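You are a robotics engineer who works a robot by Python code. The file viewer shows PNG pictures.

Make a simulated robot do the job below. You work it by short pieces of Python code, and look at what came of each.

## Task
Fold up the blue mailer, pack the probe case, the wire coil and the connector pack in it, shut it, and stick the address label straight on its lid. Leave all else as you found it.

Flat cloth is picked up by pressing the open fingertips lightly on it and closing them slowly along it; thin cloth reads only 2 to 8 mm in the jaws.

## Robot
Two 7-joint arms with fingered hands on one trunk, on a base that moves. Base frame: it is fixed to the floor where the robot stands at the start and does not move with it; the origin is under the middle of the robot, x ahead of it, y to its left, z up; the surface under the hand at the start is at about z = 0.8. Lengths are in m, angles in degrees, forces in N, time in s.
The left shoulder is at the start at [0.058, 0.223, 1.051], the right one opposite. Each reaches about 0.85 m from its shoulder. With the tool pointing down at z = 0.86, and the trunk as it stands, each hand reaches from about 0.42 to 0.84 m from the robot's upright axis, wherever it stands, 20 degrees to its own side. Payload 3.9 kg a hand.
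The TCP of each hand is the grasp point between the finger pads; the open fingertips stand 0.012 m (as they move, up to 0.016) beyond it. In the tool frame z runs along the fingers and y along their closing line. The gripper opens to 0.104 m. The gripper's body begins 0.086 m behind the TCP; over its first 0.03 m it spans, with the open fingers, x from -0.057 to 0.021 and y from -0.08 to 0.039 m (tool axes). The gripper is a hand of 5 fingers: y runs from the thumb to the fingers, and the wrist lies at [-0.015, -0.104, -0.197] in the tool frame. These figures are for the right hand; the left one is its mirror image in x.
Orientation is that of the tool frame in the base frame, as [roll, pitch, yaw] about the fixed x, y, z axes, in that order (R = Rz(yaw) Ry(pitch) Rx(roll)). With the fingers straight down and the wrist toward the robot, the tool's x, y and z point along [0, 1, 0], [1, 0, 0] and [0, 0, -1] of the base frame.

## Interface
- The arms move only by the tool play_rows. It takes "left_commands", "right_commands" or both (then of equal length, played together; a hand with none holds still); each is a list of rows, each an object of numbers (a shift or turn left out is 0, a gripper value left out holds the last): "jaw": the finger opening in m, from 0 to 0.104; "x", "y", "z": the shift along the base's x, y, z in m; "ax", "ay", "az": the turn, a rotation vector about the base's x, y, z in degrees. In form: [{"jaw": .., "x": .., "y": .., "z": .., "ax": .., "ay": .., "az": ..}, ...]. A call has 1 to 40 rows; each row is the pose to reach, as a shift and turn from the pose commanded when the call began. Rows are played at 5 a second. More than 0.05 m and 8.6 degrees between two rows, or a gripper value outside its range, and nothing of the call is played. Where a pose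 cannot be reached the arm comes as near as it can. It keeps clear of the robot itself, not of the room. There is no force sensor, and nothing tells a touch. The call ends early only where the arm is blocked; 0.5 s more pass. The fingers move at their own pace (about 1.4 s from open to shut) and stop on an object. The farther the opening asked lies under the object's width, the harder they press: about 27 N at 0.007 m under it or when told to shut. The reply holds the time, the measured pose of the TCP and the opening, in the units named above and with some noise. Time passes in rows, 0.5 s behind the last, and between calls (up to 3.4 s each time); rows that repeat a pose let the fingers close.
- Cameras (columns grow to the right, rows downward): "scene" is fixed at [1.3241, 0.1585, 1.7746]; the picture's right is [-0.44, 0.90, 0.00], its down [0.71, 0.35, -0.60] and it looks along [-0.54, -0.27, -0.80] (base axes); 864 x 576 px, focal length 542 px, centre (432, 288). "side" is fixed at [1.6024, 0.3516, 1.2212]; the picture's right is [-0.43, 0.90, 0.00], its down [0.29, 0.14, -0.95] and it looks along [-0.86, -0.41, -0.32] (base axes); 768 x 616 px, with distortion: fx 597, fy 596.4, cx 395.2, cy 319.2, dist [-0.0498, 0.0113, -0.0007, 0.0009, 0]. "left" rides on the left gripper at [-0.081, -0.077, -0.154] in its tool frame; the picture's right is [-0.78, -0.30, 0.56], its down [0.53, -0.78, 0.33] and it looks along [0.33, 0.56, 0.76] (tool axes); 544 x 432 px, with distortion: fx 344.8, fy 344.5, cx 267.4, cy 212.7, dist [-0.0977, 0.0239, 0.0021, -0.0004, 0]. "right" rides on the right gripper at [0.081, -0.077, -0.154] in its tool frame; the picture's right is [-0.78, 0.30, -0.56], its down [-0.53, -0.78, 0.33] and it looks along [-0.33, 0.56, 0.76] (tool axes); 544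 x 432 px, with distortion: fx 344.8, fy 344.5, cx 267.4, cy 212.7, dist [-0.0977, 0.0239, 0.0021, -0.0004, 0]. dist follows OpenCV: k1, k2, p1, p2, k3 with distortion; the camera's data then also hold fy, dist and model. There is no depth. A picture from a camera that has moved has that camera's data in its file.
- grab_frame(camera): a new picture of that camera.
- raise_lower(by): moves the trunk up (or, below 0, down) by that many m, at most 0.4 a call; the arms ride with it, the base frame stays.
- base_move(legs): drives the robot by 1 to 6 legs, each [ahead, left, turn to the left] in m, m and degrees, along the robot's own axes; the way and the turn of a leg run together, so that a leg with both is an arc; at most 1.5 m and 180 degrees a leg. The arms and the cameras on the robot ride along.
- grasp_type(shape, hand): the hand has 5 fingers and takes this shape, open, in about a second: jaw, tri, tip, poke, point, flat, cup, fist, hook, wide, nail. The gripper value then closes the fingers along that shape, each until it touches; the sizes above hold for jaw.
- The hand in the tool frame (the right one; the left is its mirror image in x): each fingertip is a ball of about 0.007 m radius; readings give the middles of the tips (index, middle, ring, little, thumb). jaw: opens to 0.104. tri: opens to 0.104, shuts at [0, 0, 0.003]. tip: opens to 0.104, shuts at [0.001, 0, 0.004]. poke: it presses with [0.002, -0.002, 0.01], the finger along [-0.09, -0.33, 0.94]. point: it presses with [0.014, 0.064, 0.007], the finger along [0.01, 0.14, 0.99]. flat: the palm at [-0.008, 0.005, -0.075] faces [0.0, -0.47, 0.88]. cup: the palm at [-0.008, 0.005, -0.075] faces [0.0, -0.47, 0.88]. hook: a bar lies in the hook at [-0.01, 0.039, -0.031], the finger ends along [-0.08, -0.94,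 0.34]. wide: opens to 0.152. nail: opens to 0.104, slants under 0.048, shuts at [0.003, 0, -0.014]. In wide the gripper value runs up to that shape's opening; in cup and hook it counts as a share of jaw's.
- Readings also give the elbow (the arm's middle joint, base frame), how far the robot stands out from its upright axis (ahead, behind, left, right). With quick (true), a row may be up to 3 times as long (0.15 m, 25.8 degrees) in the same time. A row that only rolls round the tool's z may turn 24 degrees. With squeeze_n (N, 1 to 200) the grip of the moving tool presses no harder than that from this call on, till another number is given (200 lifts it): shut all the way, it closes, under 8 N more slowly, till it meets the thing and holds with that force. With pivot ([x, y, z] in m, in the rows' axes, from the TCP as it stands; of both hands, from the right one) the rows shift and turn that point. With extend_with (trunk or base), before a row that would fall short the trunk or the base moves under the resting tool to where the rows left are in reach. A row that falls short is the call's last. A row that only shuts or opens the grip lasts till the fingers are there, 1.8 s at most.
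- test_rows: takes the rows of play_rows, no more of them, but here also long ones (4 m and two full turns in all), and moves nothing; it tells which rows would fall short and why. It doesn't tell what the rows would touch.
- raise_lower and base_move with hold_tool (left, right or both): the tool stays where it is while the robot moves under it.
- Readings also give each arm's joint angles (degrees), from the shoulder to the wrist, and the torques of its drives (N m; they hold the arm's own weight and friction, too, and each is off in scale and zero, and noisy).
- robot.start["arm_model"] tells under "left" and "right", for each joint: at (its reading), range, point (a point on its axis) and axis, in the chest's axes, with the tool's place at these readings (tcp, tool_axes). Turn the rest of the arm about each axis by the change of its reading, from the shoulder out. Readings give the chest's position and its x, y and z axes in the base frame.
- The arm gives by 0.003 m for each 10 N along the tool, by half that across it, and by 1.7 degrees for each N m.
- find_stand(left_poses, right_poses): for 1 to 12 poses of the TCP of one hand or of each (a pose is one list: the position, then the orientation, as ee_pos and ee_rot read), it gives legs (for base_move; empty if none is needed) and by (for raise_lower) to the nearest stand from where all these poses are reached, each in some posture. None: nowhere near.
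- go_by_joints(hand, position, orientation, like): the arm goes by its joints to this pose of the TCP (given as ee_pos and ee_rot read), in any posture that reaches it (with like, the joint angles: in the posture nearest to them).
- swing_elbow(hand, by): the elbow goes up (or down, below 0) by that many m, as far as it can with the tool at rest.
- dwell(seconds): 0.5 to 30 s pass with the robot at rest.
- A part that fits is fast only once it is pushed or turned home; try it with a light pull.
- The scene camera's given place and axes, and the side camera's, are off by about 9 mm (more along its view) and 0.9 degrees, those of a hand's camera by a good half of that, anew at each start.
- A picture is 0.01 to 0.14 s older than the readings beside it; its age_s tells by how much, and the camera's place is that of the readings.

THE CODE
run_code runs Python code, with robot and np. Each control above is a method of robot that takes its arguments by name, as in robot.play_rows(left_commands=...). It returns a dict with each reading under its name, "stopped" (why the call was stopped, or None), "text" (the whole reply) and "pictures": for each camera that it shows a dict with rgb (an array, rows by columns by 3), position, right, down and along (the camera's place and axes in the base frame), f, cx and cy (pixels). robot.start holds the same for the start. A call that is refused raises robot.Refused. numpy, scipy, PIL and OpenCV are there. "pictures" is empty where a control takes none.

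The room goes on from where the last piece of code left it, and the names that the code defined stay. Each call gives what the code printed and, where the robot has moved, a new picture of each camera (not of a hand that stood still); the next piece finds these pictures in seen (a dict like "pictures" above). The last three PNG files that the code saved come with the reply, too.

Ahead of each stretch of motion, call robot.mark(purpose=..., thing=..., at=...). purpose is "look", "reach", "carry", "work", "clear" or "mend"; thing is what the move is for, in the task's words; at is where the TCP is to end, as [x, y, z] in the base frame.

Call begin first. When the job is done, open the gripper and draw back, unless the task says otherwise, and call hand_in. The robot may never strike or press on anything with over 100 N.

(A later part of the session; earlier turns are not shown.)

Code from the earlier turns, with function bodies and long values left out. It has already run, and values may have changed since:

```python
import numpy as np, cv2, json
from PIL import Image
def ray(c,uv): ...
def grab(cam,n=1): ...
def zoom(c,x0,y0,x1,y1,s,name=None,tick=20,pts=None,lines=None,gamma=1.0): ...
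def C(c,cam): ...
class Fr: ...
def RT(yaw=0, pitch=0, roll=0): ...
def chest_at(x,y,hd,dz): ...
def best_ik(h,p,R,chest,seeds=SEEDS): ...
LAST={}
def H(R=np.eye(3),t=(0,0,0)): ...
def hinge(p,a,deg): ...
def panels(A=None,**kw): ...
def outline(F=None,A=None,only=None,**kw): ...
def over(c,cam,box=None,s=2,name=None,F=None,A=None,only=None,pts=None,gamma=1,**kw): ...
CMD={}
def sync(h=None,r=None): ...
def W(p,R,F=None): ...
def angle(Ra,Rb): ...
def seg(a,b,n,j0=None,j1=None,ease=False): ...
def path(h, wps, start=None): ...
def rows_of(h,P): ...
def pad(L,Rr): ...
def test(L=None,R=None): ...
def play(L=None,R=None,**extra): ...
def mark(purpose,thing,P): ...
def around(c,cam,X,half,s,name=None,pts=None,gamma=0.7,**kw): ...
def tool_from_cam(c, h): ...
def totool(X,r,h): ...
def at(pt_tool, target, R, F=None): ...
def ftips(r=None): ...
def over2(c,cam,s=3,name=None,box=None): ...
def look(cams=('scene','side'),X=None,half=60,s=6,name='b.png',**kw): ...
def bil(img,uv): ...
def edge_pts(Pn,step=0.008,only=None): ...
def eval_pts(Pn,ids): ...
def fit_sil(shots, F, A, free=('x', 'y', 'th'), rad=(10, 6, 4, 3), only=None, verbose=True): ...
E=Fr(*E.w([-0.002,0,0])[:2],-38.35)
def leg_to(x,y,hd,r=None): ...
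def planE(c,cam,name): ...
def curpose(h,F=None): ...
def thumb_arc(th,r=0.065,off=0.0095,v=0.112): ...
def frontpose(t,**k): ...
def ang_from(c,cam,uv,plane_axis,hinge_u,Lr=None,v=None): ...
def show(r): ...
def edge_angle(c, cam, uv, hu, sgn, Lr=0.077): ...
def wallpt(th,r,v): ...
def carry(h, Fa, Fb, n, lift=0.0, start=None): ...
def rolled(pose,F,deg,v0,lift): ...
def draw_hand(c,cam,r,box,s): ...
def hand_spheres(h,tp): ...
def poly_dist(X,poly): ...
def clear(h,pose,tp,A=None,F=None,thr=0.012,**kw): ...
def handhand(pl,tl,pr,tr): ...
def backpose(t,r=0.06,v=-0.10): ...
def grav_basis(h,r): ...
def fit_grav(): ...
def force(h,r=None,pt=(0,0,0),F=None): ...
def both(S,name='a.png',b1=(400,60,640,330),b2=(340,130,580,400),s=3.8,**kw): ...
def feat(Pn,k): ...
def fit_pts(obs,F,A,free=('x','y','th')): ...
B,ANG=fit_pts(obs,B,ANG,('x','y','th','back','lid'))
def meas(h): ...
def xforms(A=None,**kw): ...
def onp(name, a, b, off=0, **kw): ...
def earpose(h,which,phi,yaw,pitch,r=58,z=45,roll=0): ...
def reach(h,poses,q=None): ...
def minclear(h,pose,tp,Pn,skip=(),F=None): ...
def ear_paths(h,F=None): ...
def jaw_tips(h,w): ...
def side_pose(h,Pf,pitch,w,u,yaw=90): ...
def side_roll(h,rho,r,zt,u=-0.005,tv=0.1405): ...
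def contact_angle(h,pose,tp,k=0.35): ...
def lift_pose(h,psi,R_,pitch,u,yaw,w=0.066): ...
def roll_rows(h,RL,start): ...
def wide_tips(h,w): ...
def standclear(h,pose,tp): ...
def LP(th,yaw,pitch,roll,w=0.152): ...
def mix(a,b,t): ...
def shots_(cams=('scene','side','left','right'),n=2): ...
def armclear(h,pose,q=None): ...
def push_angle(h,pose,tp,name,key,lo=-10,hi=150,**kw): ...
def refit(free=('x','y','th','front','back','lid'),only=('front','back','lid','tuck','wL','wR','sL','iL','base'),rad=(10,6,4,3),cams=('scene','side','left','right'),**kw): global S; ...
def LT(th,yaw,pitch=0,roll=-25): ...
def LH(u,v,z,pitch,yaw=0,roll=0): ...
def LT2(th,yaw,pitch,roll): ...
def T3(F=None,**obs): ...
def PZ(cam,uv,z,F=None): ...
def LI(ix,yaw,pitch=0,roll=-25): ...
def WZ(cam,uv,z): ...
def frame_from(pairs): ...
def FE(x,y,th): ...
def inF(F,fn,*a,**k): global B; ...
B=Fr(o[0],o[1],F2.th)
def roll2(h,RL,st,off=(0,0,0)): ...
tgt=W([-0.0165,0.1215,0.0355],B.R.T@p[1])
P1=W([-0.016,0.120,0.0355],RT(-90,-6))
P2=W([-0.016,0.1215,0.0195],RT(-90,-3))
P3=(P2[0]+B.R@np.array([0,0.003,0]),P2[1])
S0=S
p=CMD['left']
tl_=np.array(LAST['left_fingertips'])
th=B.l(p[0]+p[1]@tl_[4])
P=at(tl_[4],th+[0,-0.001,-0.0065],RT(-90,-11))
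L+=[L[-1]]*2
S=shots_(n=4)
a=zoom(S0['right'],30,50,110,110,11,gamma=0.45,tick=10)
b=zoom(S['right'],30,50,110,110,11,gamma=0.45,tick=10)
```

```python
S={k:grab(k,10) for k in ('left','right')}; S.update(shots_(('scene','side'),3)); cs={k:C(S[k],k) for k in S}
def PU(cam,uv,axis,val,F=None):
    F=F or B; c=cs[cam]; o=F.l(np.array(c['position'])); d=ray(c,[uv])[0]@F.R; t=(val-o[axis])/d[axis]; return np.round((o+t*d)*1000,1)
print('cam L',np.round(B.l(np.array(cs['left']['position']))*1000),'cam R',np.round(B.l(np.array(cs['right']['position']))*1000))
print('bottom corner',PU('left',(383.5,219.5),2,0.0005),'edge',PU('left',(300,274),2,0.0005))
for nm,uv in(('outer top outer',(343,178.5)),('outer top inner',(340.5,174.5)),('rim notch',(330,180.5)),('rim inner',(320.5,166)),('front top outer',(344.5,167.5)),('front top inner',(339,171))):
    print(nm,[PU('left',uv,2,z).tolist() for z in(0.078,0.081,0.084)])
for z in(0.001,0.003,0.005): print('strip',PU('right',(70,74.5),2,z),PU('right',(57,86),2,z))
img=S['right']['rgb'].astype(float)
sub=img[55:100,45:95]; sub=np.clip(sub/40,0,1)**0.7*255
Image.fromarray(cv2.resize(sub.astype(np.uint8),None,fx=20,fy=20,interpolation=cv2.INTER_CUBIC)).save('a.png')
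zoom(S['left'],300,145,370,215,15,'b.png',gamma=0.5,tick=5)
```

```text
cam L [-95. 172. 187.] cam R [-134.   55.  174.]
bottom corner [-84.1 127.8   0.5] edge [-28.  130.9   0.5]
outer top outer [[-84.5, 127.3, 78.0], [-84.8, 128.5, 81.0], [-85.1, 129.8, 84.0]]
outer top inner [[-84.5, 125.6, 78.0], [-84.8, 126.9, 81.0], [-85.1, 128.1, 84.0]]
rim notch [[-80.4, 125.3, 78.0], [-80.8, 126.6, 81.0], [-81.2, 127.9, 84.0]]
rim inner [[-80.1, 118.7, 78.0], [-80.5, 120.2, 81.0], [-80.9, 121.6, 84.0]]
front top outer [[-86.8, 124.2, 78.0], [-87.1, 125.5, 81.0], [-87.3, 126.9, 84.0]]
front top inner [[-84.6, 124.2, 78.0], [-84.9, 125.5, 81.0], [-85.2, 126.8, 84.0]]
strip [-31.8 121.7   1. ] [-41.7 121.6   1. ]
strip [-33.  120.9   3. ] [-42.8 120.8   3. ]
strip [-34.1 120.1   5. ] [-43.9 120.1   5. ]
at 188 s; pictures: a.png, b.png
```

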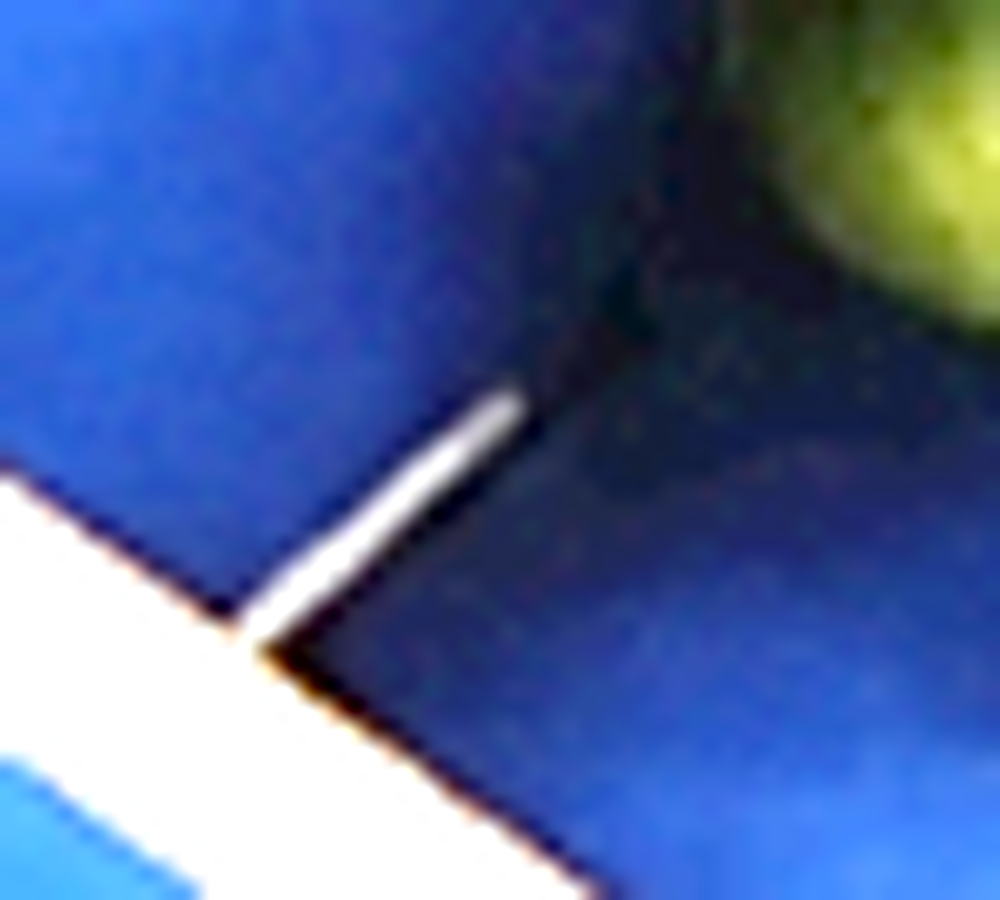

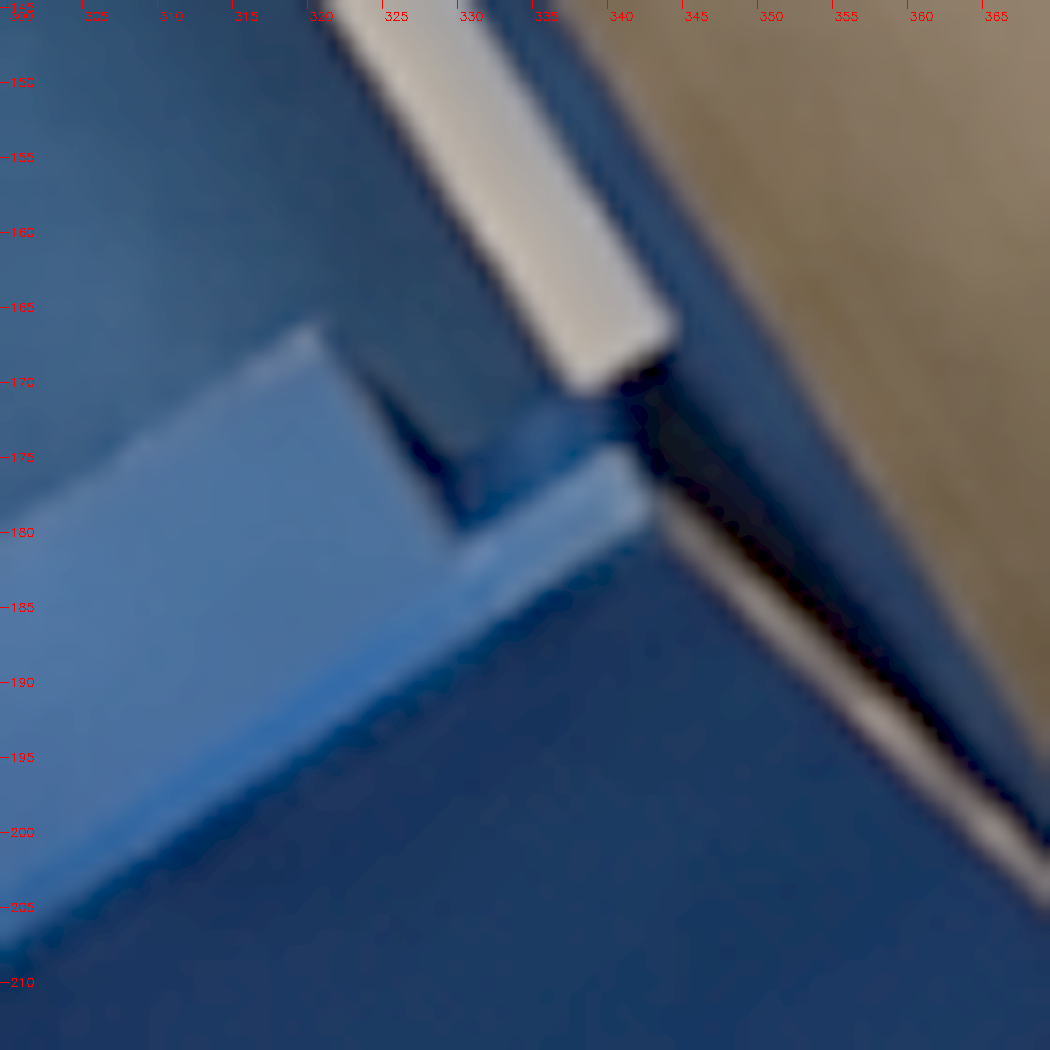

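```python
S0=S
P=W([-0.016,0.1215,0.0185],RT(-90,-8))
L=[(CMD['left'][0]+[0,0,0.002],CMD['left'][1],0.032),(P[0],P[1],0.032),(P[0],P[1],0.032),(P[0],P[1],0.032)]
mark('clear','blue mailer: left side wall, see that its tabs hold',L)
r=play(L,None)
ftips(); print(force('right'),force('left'))
S=shots_(n=4); cs={k:C(S[k],k) for k in S}
a=zoom(S0['right'],20,30,160,130,6.3,gamma=0.45,tick=10); b=zoom(S['right'],20,30,160,130,6.3,gamma=0.45,tick=10); Image.fromarray(np.hstack([a,b])).save('a.png')
zoom(S['left'],250,50,430,230,6,'b.png',gamma=0.5,tick=10)
```

```text
t 190.3 stopped None
  left B [-16.8 124.   19.6] rot [-171.8, 0.3, -13.5] w 0.0314 wide q [30.3, 26.0, -48.8, 112.1, 42.7, -79.3, -6.0] tq [10.5, 0.93, 5.73, 4.4, 0.11, 0.54, -0.23]
  right B [-65.3 -32.4  16.5] rot [-175.3, -0.1, 79.2] w 0.0373 jaw q [22.0, 34.2, -41.0, 118.2, 28.3, -75.8, 20.5] tq [6.1, 5.61, 3.71, 3.51, -0.33, -0.13, -0.02]
    left off cmd (B, mm) [-0.8  2.5  1.1] deg 0.4
  left tips B: ix [-22.1 102.3  12.9] mid [ -5.6 101.3  12.2] th [-16.4 148.1  20.2] tool ix/th [-0.0053, 0.0224, 0.0036] [0.0004, -0.024, 0.0028]
  right tips B: ix [-39.9 -25.3  10.2] mid [-41.2 -42.6  11.8] th [-92.3 -33.8  15.3] tool ix/th [0.0059, 0.0261, 0.0042] [-0.0001, -0.0269, 0.0034]
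(array([-1. , -1.5, -7.2]), 1.1) (array([ 0.2,  0. , -0.7]), 0.4)
at 190 s; pictures: scene, right, left, side, a.png, b.png
```

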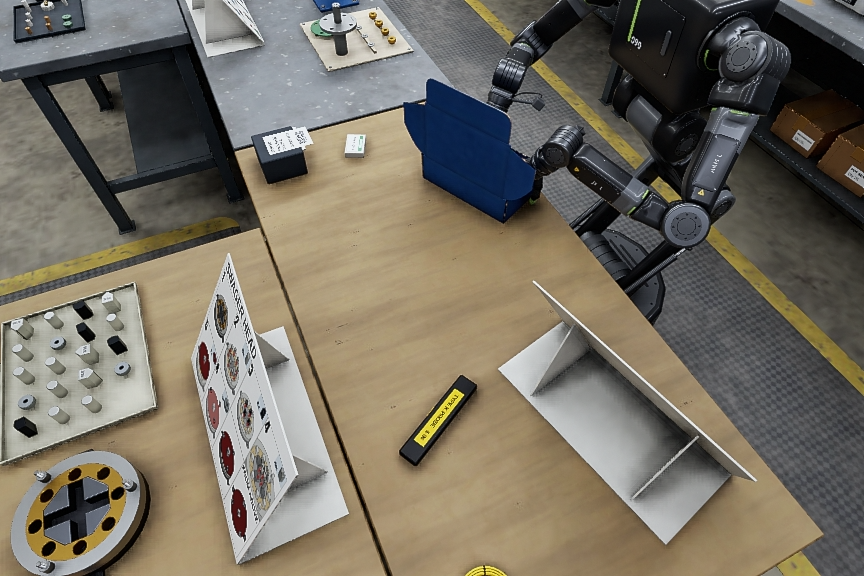

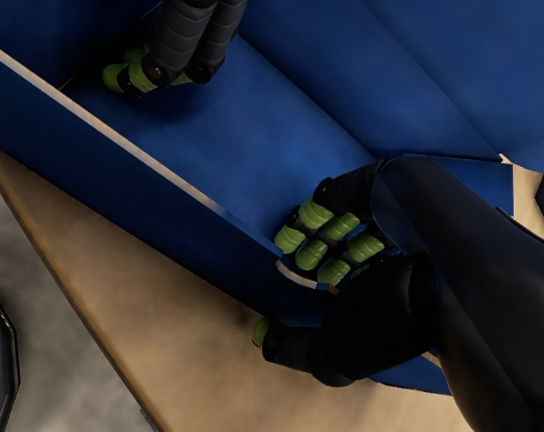

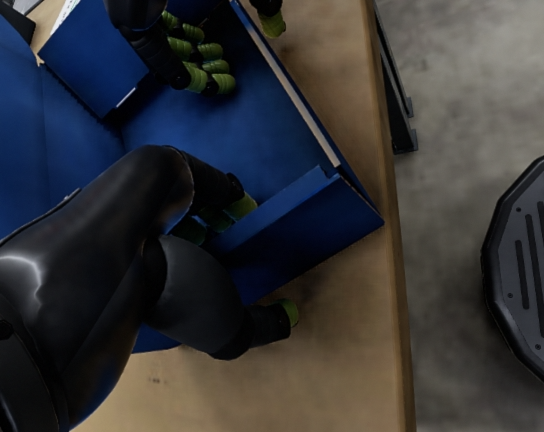

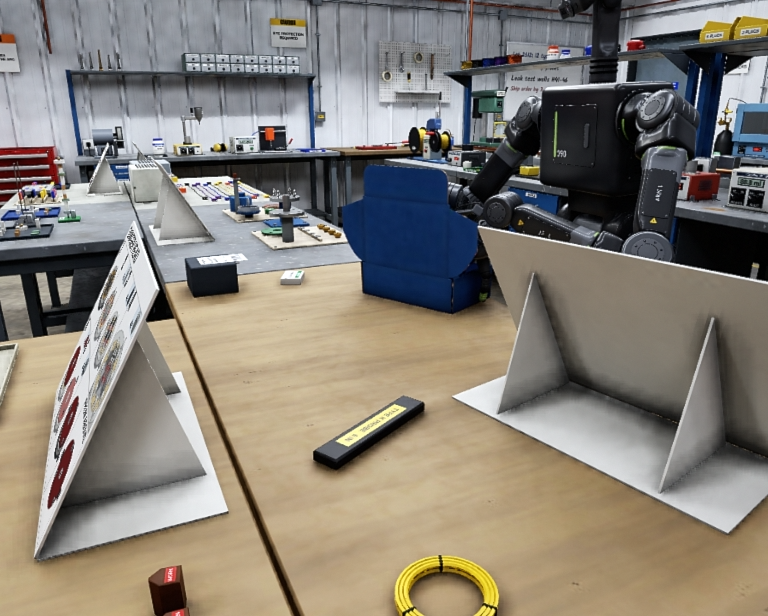

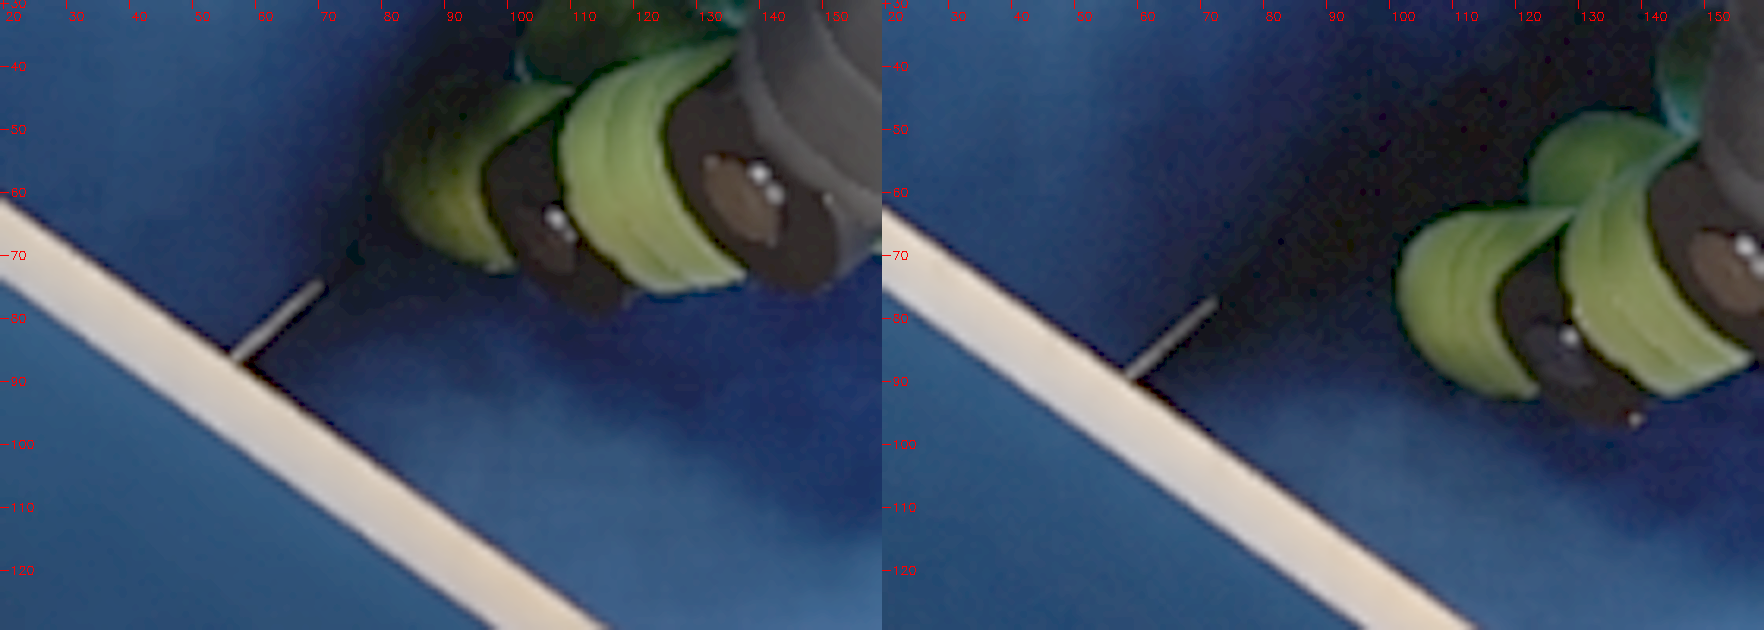

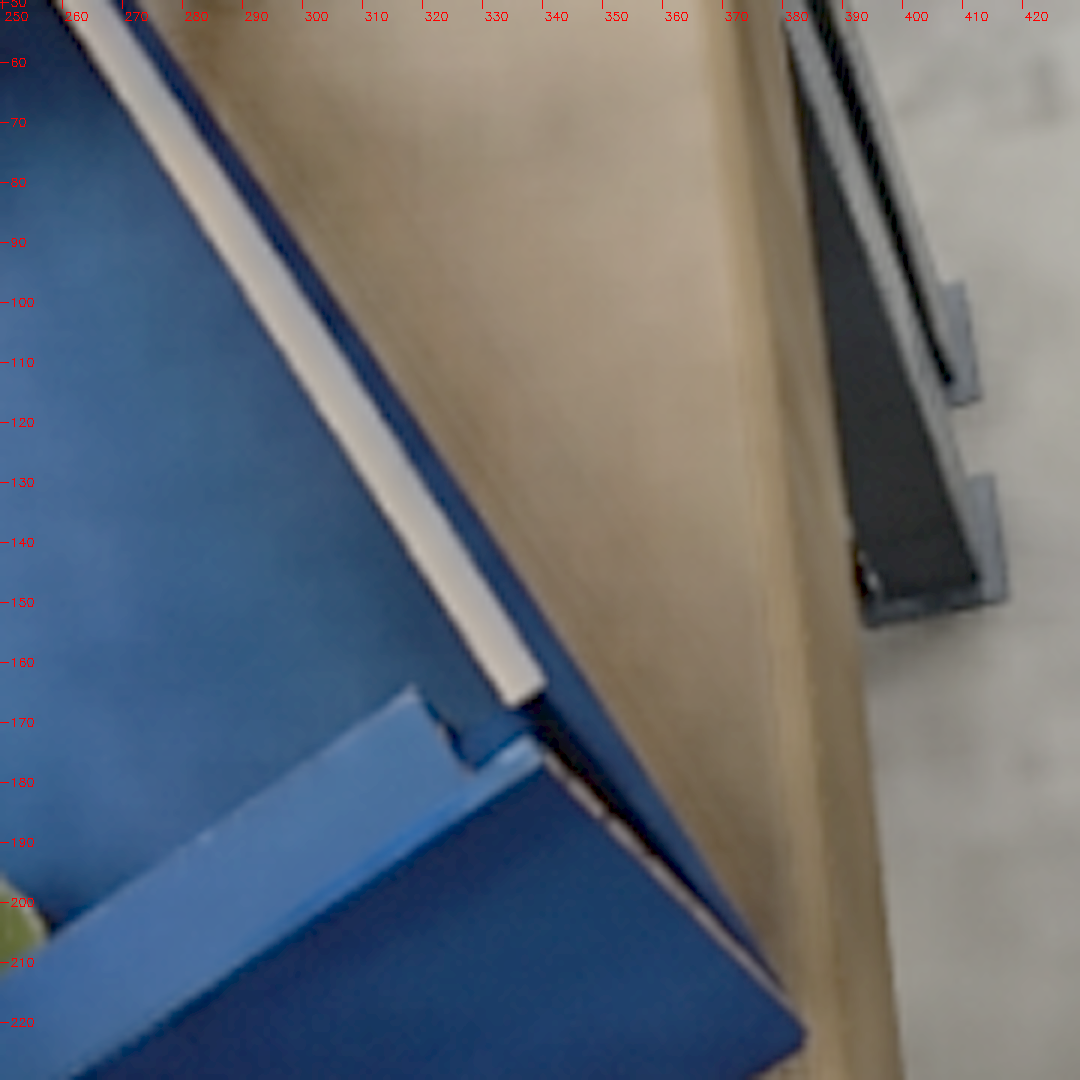

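```python
ANG.update(rL=180,sL=90,front=88.5,rR=147)
F2,A2=refit(free=('x','y','th'),only=('sL','sR','back','lid','wL','wR','tuck','front'),rad=(8,6,4,3))
print(PU('left',(383.5,222),2,0.0005,F2),PU('left',(250,303),2,0.0005,F2),PU('right',(0,152),2,0.0005,F2),PU('right',(250,311),2,0.0005,F2))
o=F2.w([-0.0015,-0.002,0]); B=Fr(o[0],o[1],F2.th)
Bt=FE(0.155,-0.08,-1)
Pp=W([-0.015,0.127,0.024],RT(-90,-4))
L=[(Pp[0],Pp[1],None)]+[(Pp[0],Pp[1],0.0)]*3
p=CMD['right']
U1=(p[0]+[0,0,0.008],p[1]); U2=W([-0.066,-0.04,0.075],RT(0,-3)); U3=W([-0.06,-0.06,0.12],RT(8,0))
Ra=path('right',[(U1,None,0.008),(U2,None,0.022),(U3,None,0.026)]); Ra[0]=(Ra[0][0],Ra[0][1],0.075)
L+=[(Pp[0],Pp[1],None)]*(len(Ra)-len(L)); L+=carry('left',B,Bt,9,start=Pp)
preR=W([-0.015,-0.112,0.112],RT(90,12),Bt)
Rb=path('right',[(W([-0.04,-0.09,0.125],RT(50,6),Bt),None,0.03,7),(preR,None,0.03,7)],start=U3)
Rr=Ra+Rb; Lp_,Rp_=pad(L,Rr); tj=jaw_tips('right',0.075)
for i,(a,b) in enumerate(zip(Lp_,Rp_)):
    Rl=a[1]@Pp[1].T; o=a[0]+Rl@(B.o-Pp[0]); F=Fr(o[0],o[1],B.th+np.degrees(np.arctan2(Rl[1,0],Rl[0,0])))
    print(i,np.round(F.l(b[0])*1000),round(F.th-E.th),clear('right',b,tj,F=F,rR=115,thr=0.02),handhand(a,jaw_tips('left',0.01),b,tj))
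test(L,Rr);
```

```text
fit {'x': np.float64(0.3083), 'y': np.float64(-0.198), 'th': np.float64(-12.9125)} n 226 med 0.7
E [ 0.1326 -0.0877] 25.4 shift in B [ 2.1 -3.9] 0.6
[-84.  130.8   0.5] [ 10.5 131.9   0.5] [-85.8 122.2   0.5] [-87.  -22.4   0.5]
0 [-69. -27.  22.] 25 base:midT:4 front:th:8 iR:lit:-9 table:midT:7 Lmid-Rix:82
1 [-68. -31.  39.] 25 front:th:15 iR:lit:-7 Lmid-Rix:88
2 [-67. -36.  57.] 25 front:th:19 iR:ringT:-9 Lmid-Rix:94
3 [-66. -40.  75.] 25 front:thT:19 iR:ringT:6 Lmid-Rix:101
4 [-63. -50.  97.] 25  Lmid-RixT:110
5 [-60. -60. 120.] 25  Lmid-RixT:122
6 [-57. -63. 122.] 24  Lmid-RixT:120
7 [-53. -67. 123.] 21  Lmid-RixT:119
8 [-49. -71. 125.] 18  Lmid-RixT:119
9 [-45. -79. 123.] 14  Lmid-RixT:121
10 [-40. -87. 121.] 10  Lmid-RixT:124
11 [-34. -94. 119.] 7 rimR:thT:18 iR:thT:18 Lmid-RixT:127
12 [ -28. -101.  116.] 4 sR:thT:19 rimR:thT:18 iR:thT:18 Lmid-RixT:132
13 [ -21. -107.  114.] 1 sR:thT:20 rimR:thT:20 Lmid-Rmid:134
14 [ -15. -112.  112.] -1  Lmid-Rmid:137
test 15 rows: every row is in reach
left fingertips at the last pose, as now bent (base frame): [[0.382, -0.11, 0.818], [0.395, -0.121, 0.818], [0.407, -0.132, 0.822], [0.417, -0.143, 0.834], [0.416, -0.078, 0.822]]
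right fingertips at the last pose, as now bent (base frame): [[0.261, -0.259, 0.914], [0.273, -0.272, 0.915], [0.283, -0.286, 0.916], [0.293, -0.295, 0.929], [0.232, -0.303, 0.904]]
at 190 s; pictures: scene, side
```

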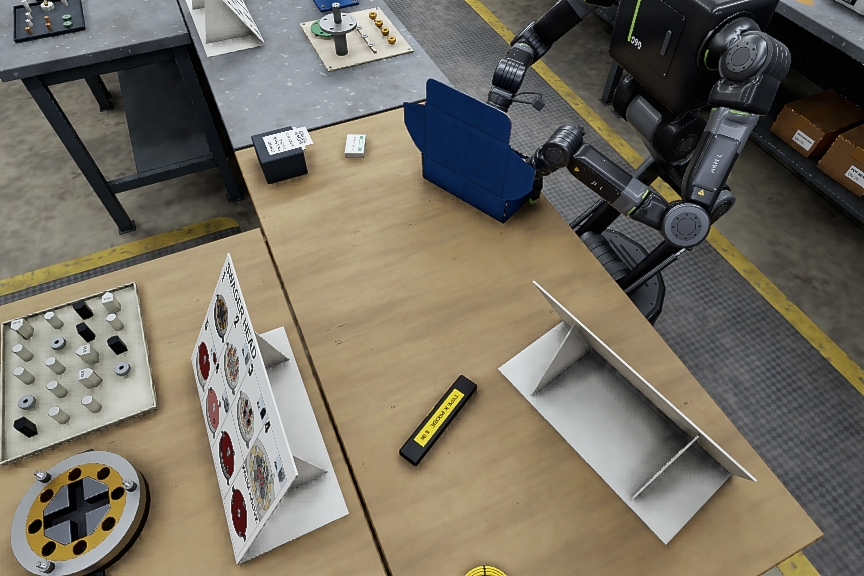

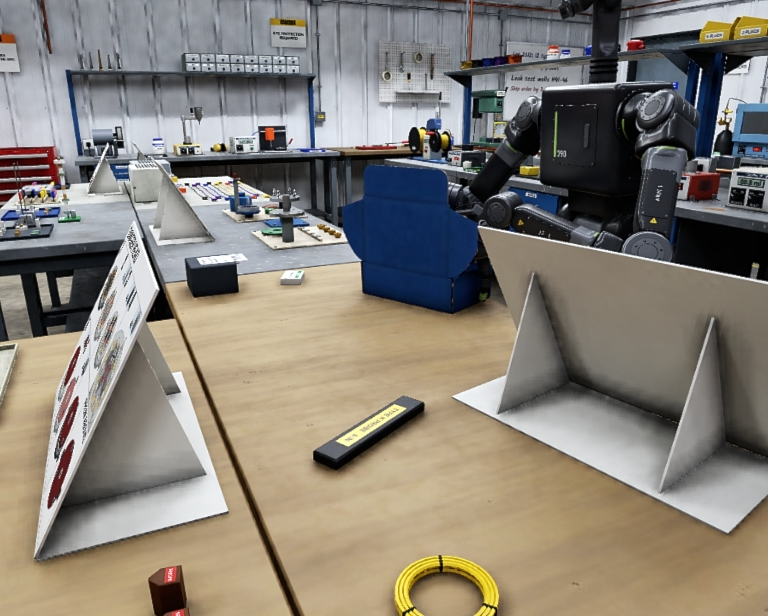

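```python
mark('carry','blue mailer: set it square on the table',L)
r=play(L,Rr)
B=Bt; ANG.update(rR=118)
ftips(); print(force('right'),force('left'))
F2,A2=refit(free=('x','y','th'),only=('sL','sR','back','lid','wL','wR','tuck','front'),rad=(14,10,6,4,3))
cs={k:C(S[k],k) for k in S}
over(S['right'],'right',None,2,'b.png',gamma=0.5,F=F2)
over(S['left'],'left',None,2,'a.png',gamma=0.5,F=F2)
```

```text
t 194.5 stopped None
  left B [ 69.  123.2  24.4] rot [-175.9, 0.5, -39.1] w 0.0021 wide q [42.1, 26.5, -46.5, 90.2, 69.1, -78.0, -46.9] tq [14.39, 1.77, 6.75, 4.4, 0.64, 0.21, -0.19]
  right B [-36.3 -93.8 114.1] rot [168.2, 0.2, 140.6] w 0.0748 jaw q [40.6, 38.9, -31.0, 91.4, 94.0, -83.4, -62.0] tq [11.83, 5.7, 5.87, 4.53, 0.94, 0.53, 0.05]
    left off cmd (B, mm) [0.8 3.4 0.4] deg 0.6
    right off cmd (B, mm) [1.9 0.4 2.1] deg 0.3
  left tips B: ix [-22.8 123.5  19.5] mid [ -5.3 125.6  20.6] th [-17.2 140.7  22. ] tool ix/th [-0.007, 0.0072, 0.0045] [-0.0013, -0.0101, 0.0031]
  right tips B: ix [-19.2 -67.3 120.3] mid [ -2.3 -66.9 120.1] th [ -13.5 -154.5  102.2] tool ix/th [0.0058, 0.0438, 0.0028] [0.0, -0.0452, 0.0027]
(array([-0.1,  1.6, -2.2]), 1.2) (array([-0.5,  0.8,  0.7]), 0.7)
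fit {'x': np.float64(0.3561), 'y': np.float64(-0.2165), 'th': np.float64(-26.4708)} n 294 med 0.77
E [ 0.1816 -0.0726] 11.9 shift in B [26.4  7.9] 12.9
at 195 s; pictures: scene, right, left, side, b.png, a.png
```

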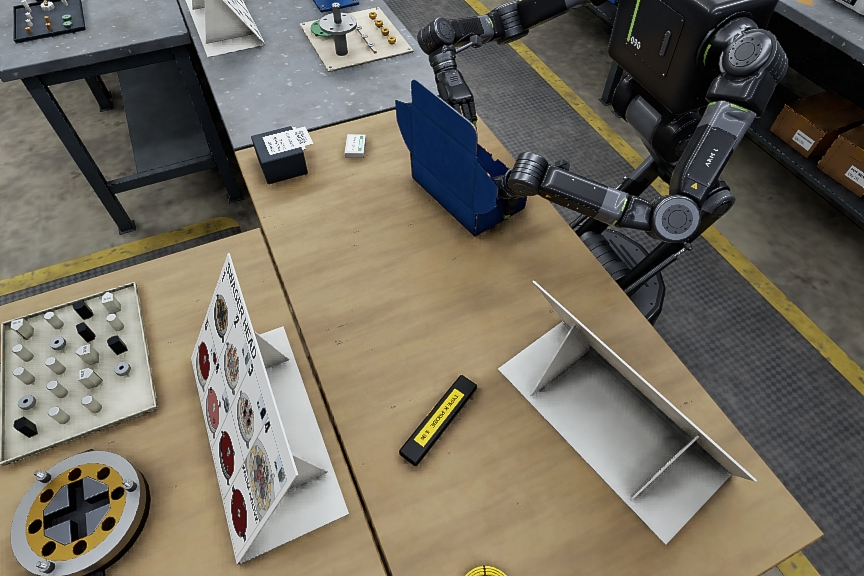

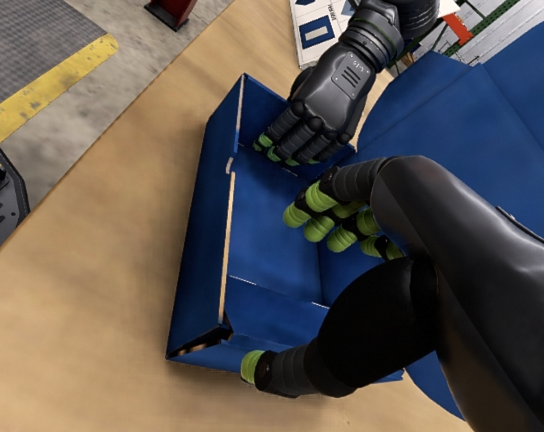

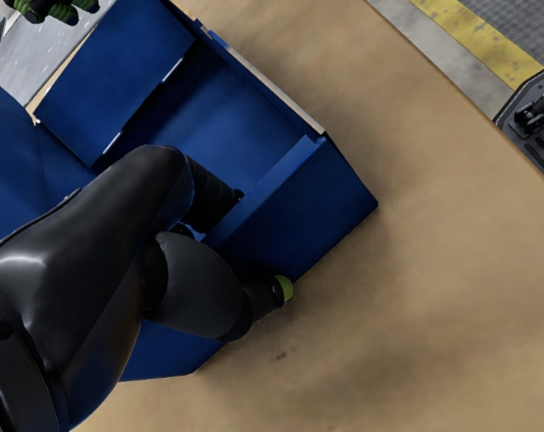

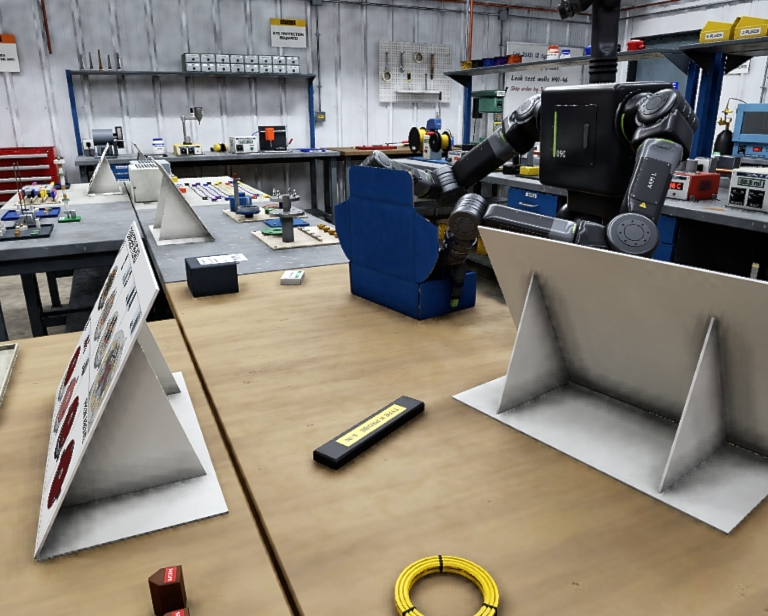

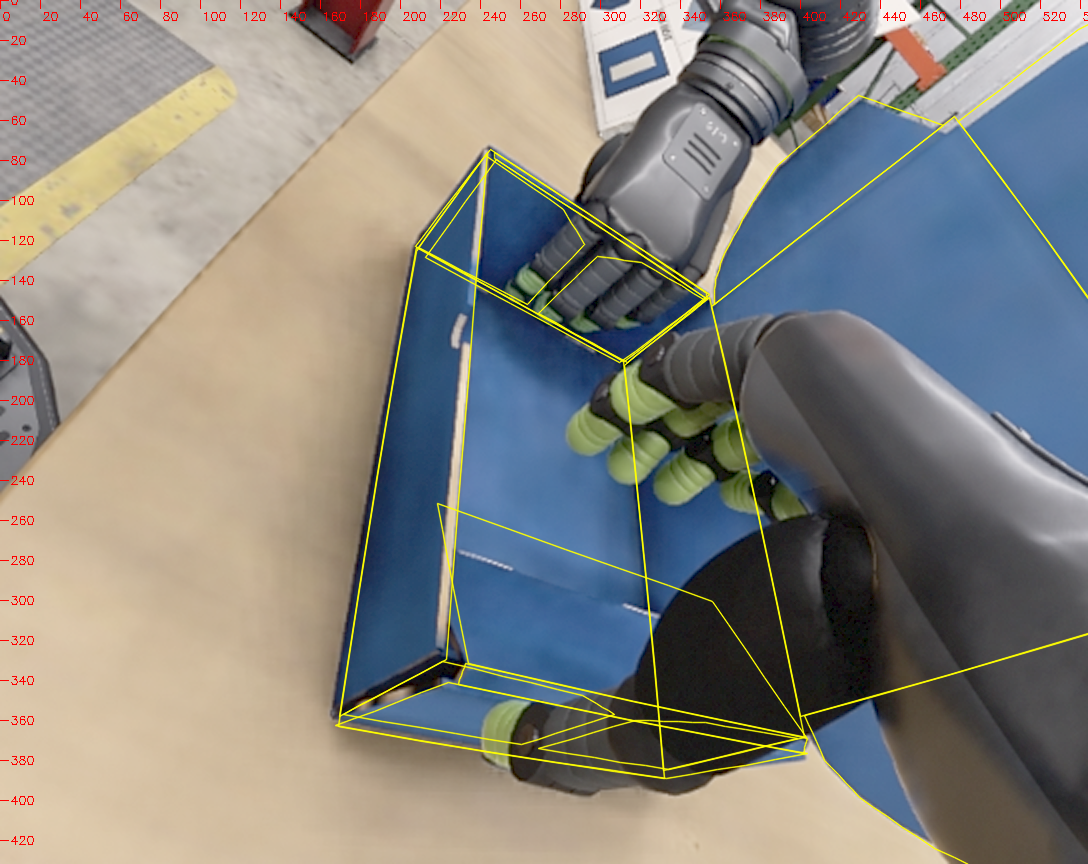

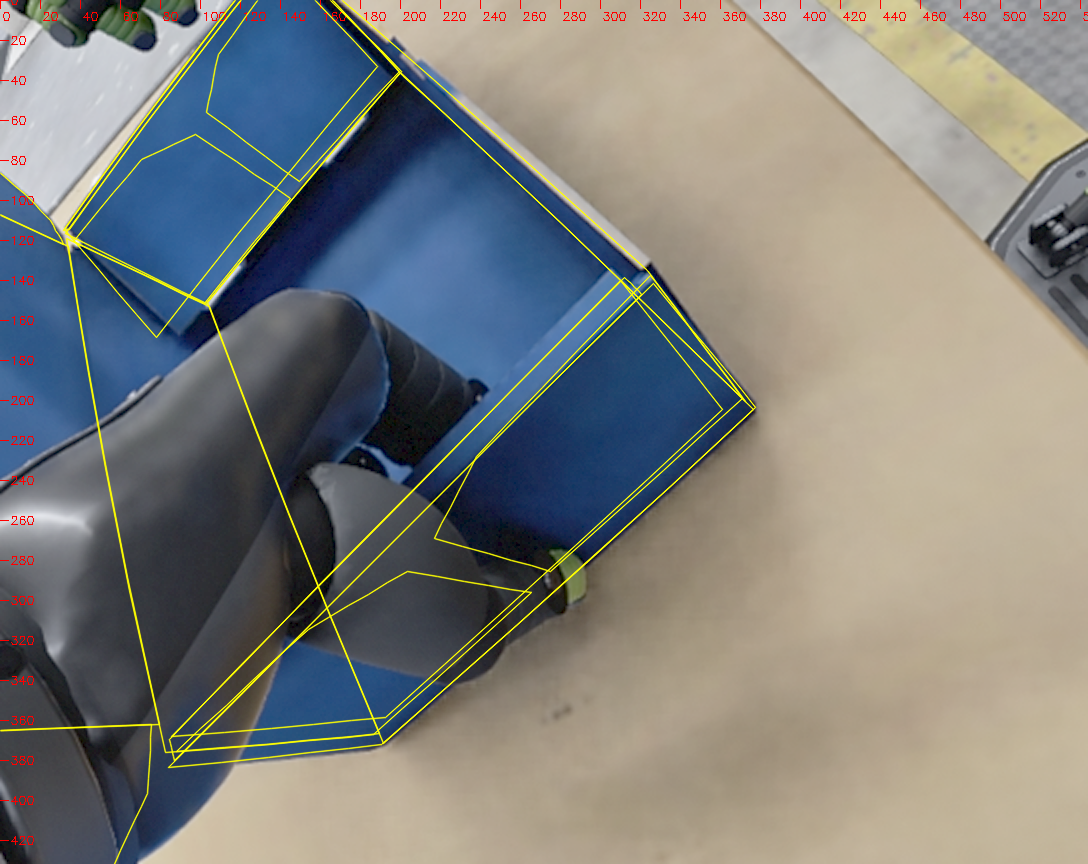

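```python
o=F2.w([-0.001,0.0,0]); B=Fr(o[0],o[1],F2.th); ANG.update(rR=135,sR=88)
P1=W([-0.015,-0.113,0.092],RT(90,6)); P2=W([-0.015,-0.110,0.066],RT(90,3))
Rr=path('right',[(P1,None,0.014,5),(P2,None,0.013)]); Rr[1]=(Rr[1][0],Rr[1][1],0.056)
Rr+=roll2('right',[(134,56,0.051),(146,58,0.041)],P2,(-0.001,0,-0.001))
P3=W([-0.016,-0.1165,0.032],RT(90,-3)); P4=W([-0.016,-0.118,0.023],RT(90,-2))
q=path('right',[(P3,None,0.006),(P4,None,0.005)],start=Rr[-1][:2]); q[0]=(q[0][0],q[0][1],0.032); Rr+=q
w=0.075
for i,p in enumerate(Rr):
    if p[2] is not None: w=p[2]
    print(i,np.round(B.l(p[0])*1000),w,clear('right',p,jaw_tips('right',w),thr=0.008))
test(None,Rr)
mark('mend','blue mailer: roll the sprung right inner panel in again',Rr)
r=play(None,Rr,squeeze_n=8)
ftips(); print(force('right'),force('left'))
```

```text
0 [ -53. -109.  107.] 0.075 
1 [ -41. -110.  102.] 0.056 
2 [ -28. -112.   97.] 0.056 sR:thT:7 rimR:thT:7
3 [ -15. -113.   92.] 0.056 sR:thT:7 rimR:thT:7
4 [ -15. -112.   83.] 0.056 sR:thT:4 rimR:thT:4
5 [ -15. -111.   75.] 0.056 sR:thT:4 rimR:th:6
6 [ -15. -110.   66.] 0.056 sR:thT:3 rimR:th:6
7 [ -15. -110.   61.] 0.0456 efR:thT:4 sR:thT:-2 rimR:th:2 iR:th:7
8 [ -16. -109.   57.] 0.0456 efR:thT:3 sR:thT:-2 rimR:th:1 iR:ixT:4
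9 [ -16. -109.   52.] 0.0456 efR:thT:3 sR:thT:-2 rimR:th:0 iR:ixT:-0
10 [ -16. -111.   47.] 0.0392 efR:thT:1 sR:thT:-4 rimR:th:-1 iR:ixT:-7
11 [ -16. -112.   42.] 0.0392 efR:thT:3 sR:thT:-2 rimR:th:-0 iR:ringT:-9
12 [ -16. -114.   37.] 0.032 efR:thT:1 sR:thT:-3 rimR:th:-1 iR:ring:-9
13 [ -16. -116.   32.] 0.032 efR:thT:4 sR:thT:-1 rimR:th:0 iR:mid:-9
14 [ -16. -117.   28.] 0.032 efR:thT:4 sR:thT:-0 rimR:th:1 iR:ix:-8
15 [ -16. -118.   23.] 0.032 efR:thT:5 sR:thT:1 rimR:th:1 iR:mid:-9
test 16 rows: every row is in reach
right fingertips at the last pose, as now bent (base frame): [[0.303, -0.273, 0.818], [0.319, -0.28, 0.818], [0.334, -0.287, 0.822], [0.349, -0.292, 0.836], [0.269, -0.355, 0.823]]
t 198.2 stopped None
  left B [-11.4 129.5  24.8] rot [-175.9, 0.6, -38.8] w 0.0026 wide q [42.1, 26.4, -46.6, 90.2, 69.0, -78.0, -46.6] tq [14.36, 1.22, 6.75, 4.44, 0.75, 0.45, -0.27]
  right B [ -14.6 -118.5   22.6] rot [-177.9, -0.1, 153.8] w 0.0293 jaw q [51.1, 26.7, -44.1, 66.5, 81.6, -87.9, -81.2] tq [13.45, 1.99, 4.56, 4.58, 0.75, 0.21, -0.01]
    right off cmd (B, mm) [ 1.4 -0.5 -0.4] deg 0.3
  left tips B: ix [-17.  122.6  20.7] mid [ -4.8 122.   21. ] th [-10.3 140.9  22.3] tool ix/th [-0.0039, 0.0082, 0.0036] [-0.0013, -0.0112, 0.0033]
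  right tips B: ix [-20.9 -99.9  18.8] mid [ -4.2 -97.2  18.6] th [ -13.9 -135.4   21.2] tool ix/th [0.0062, 0.0187, 0.0031] [-0.0007, -0.0169, 0.002]
(array([ 0. ,  2.1, -5.6]), 1.5) (array([ 0. , -0.5,  0.2]), 0.9)
at 198 s; pictures: scene, right, side
```

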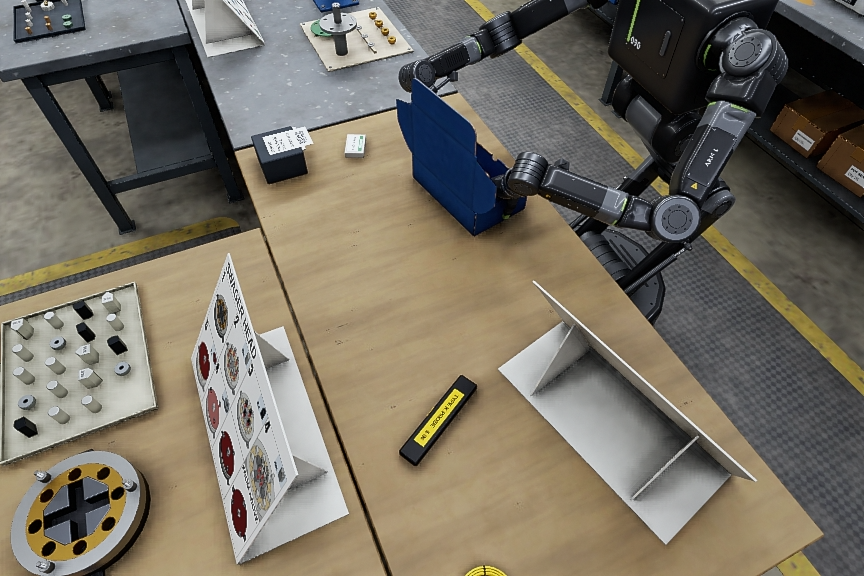

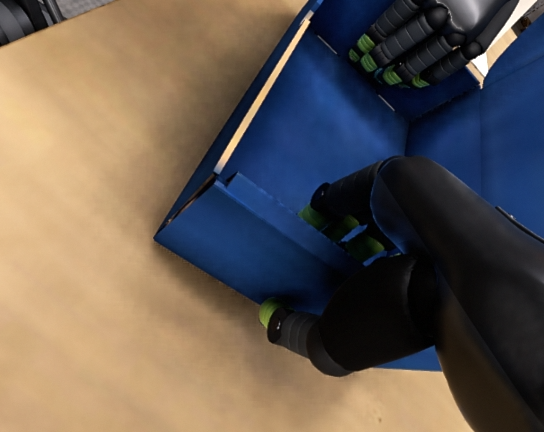

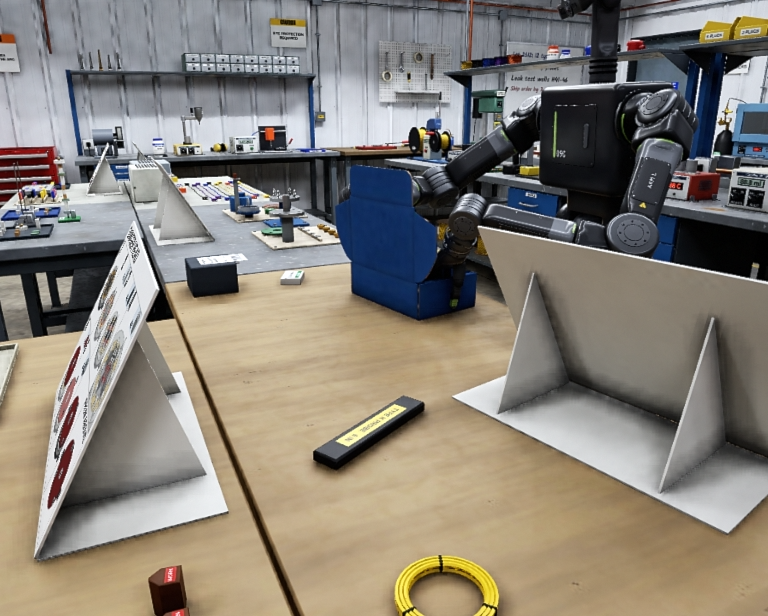

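```python
P5=W([-0.016,-0.1245,0.023],RT(90,-2))
Rr=path('right',[(P5,None,0.003)]); Rr[0]=(Rr[0][0],Rr[0][1],0.0); Rr+=[Rr[-1]]*4
mark('work','blue mailer: press the right side wall home in its slots',Rr)
r=play(None,Rr,squeeze_n=200)
ftips(); print(LAST['right_fingertips']); print(force('right'),force('left'))
S=shots_(('left','right'),6); cs={k:C(S[k],k) for k in S}
zoom(S['left'],40,0,240,190,5.5,'a.png',gamma=0.45,tick=10)
zoom(S['right'],200,110,290,200,11,'b.png',gamma=0.5,tick=5)
```

```text
t 200.1 stopped None
  left B [-11.2 129.8  24.5] rot [-175.8, 0.6, -38.8] w 0.0019 wide q [42.1, 26.4, -46.6, 90.2, 69.0, -78.0, -46.5] tq [14.66, -0.48, 6.55, 4.65, 0.97, 0.57, -0.3]
  right B [ -14.3 -124.5   22.6] rot [-177.9, -0.2, 153.6] w 0.0092 jaw q [51.3, 26.9, -43.9, 65.5, 81.8, -88.2, -82.1] tq [14.38, 1.21, 5.25, 5.85, 1.22, 0.49, 0.1]
    right off cmd (B, mm) [ 1.7  0.  -0.4] deg 0.2
  left tips B: ix [-18.  124.5  20. ] mid [ -1.7 122.1  21.7] th [ -7.  141.4  22. ] tool ix/th [-0.0055, 0.007, 0.0041] [0.0016, -0.012, 0.0034]
  right tips B: ix [ -22.6 -114.6   19.3] mid [  -4.3 -113.8   19.5] th [ -16.7 -132.5   21.7] tool ix/th [0.0082, 0.01, 0.003] [0.0024, -0.008, 0.0012]
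[[0.0082, 0.01, 0.003], [-0.0101, 0.0108, 0.0027], [-0.0269, 0.0114, -0.0014], [-0.0426, 0.0108, -0.0118], [0.0024, -0.008, 0.0012]]
(array([ 0.8,  3.8, -3.2]), 2.0) (array([-0.5, -1.9,  0.1]), 1.8)
at 200 s; pictures: scene, right, side, a.png, b.png
```

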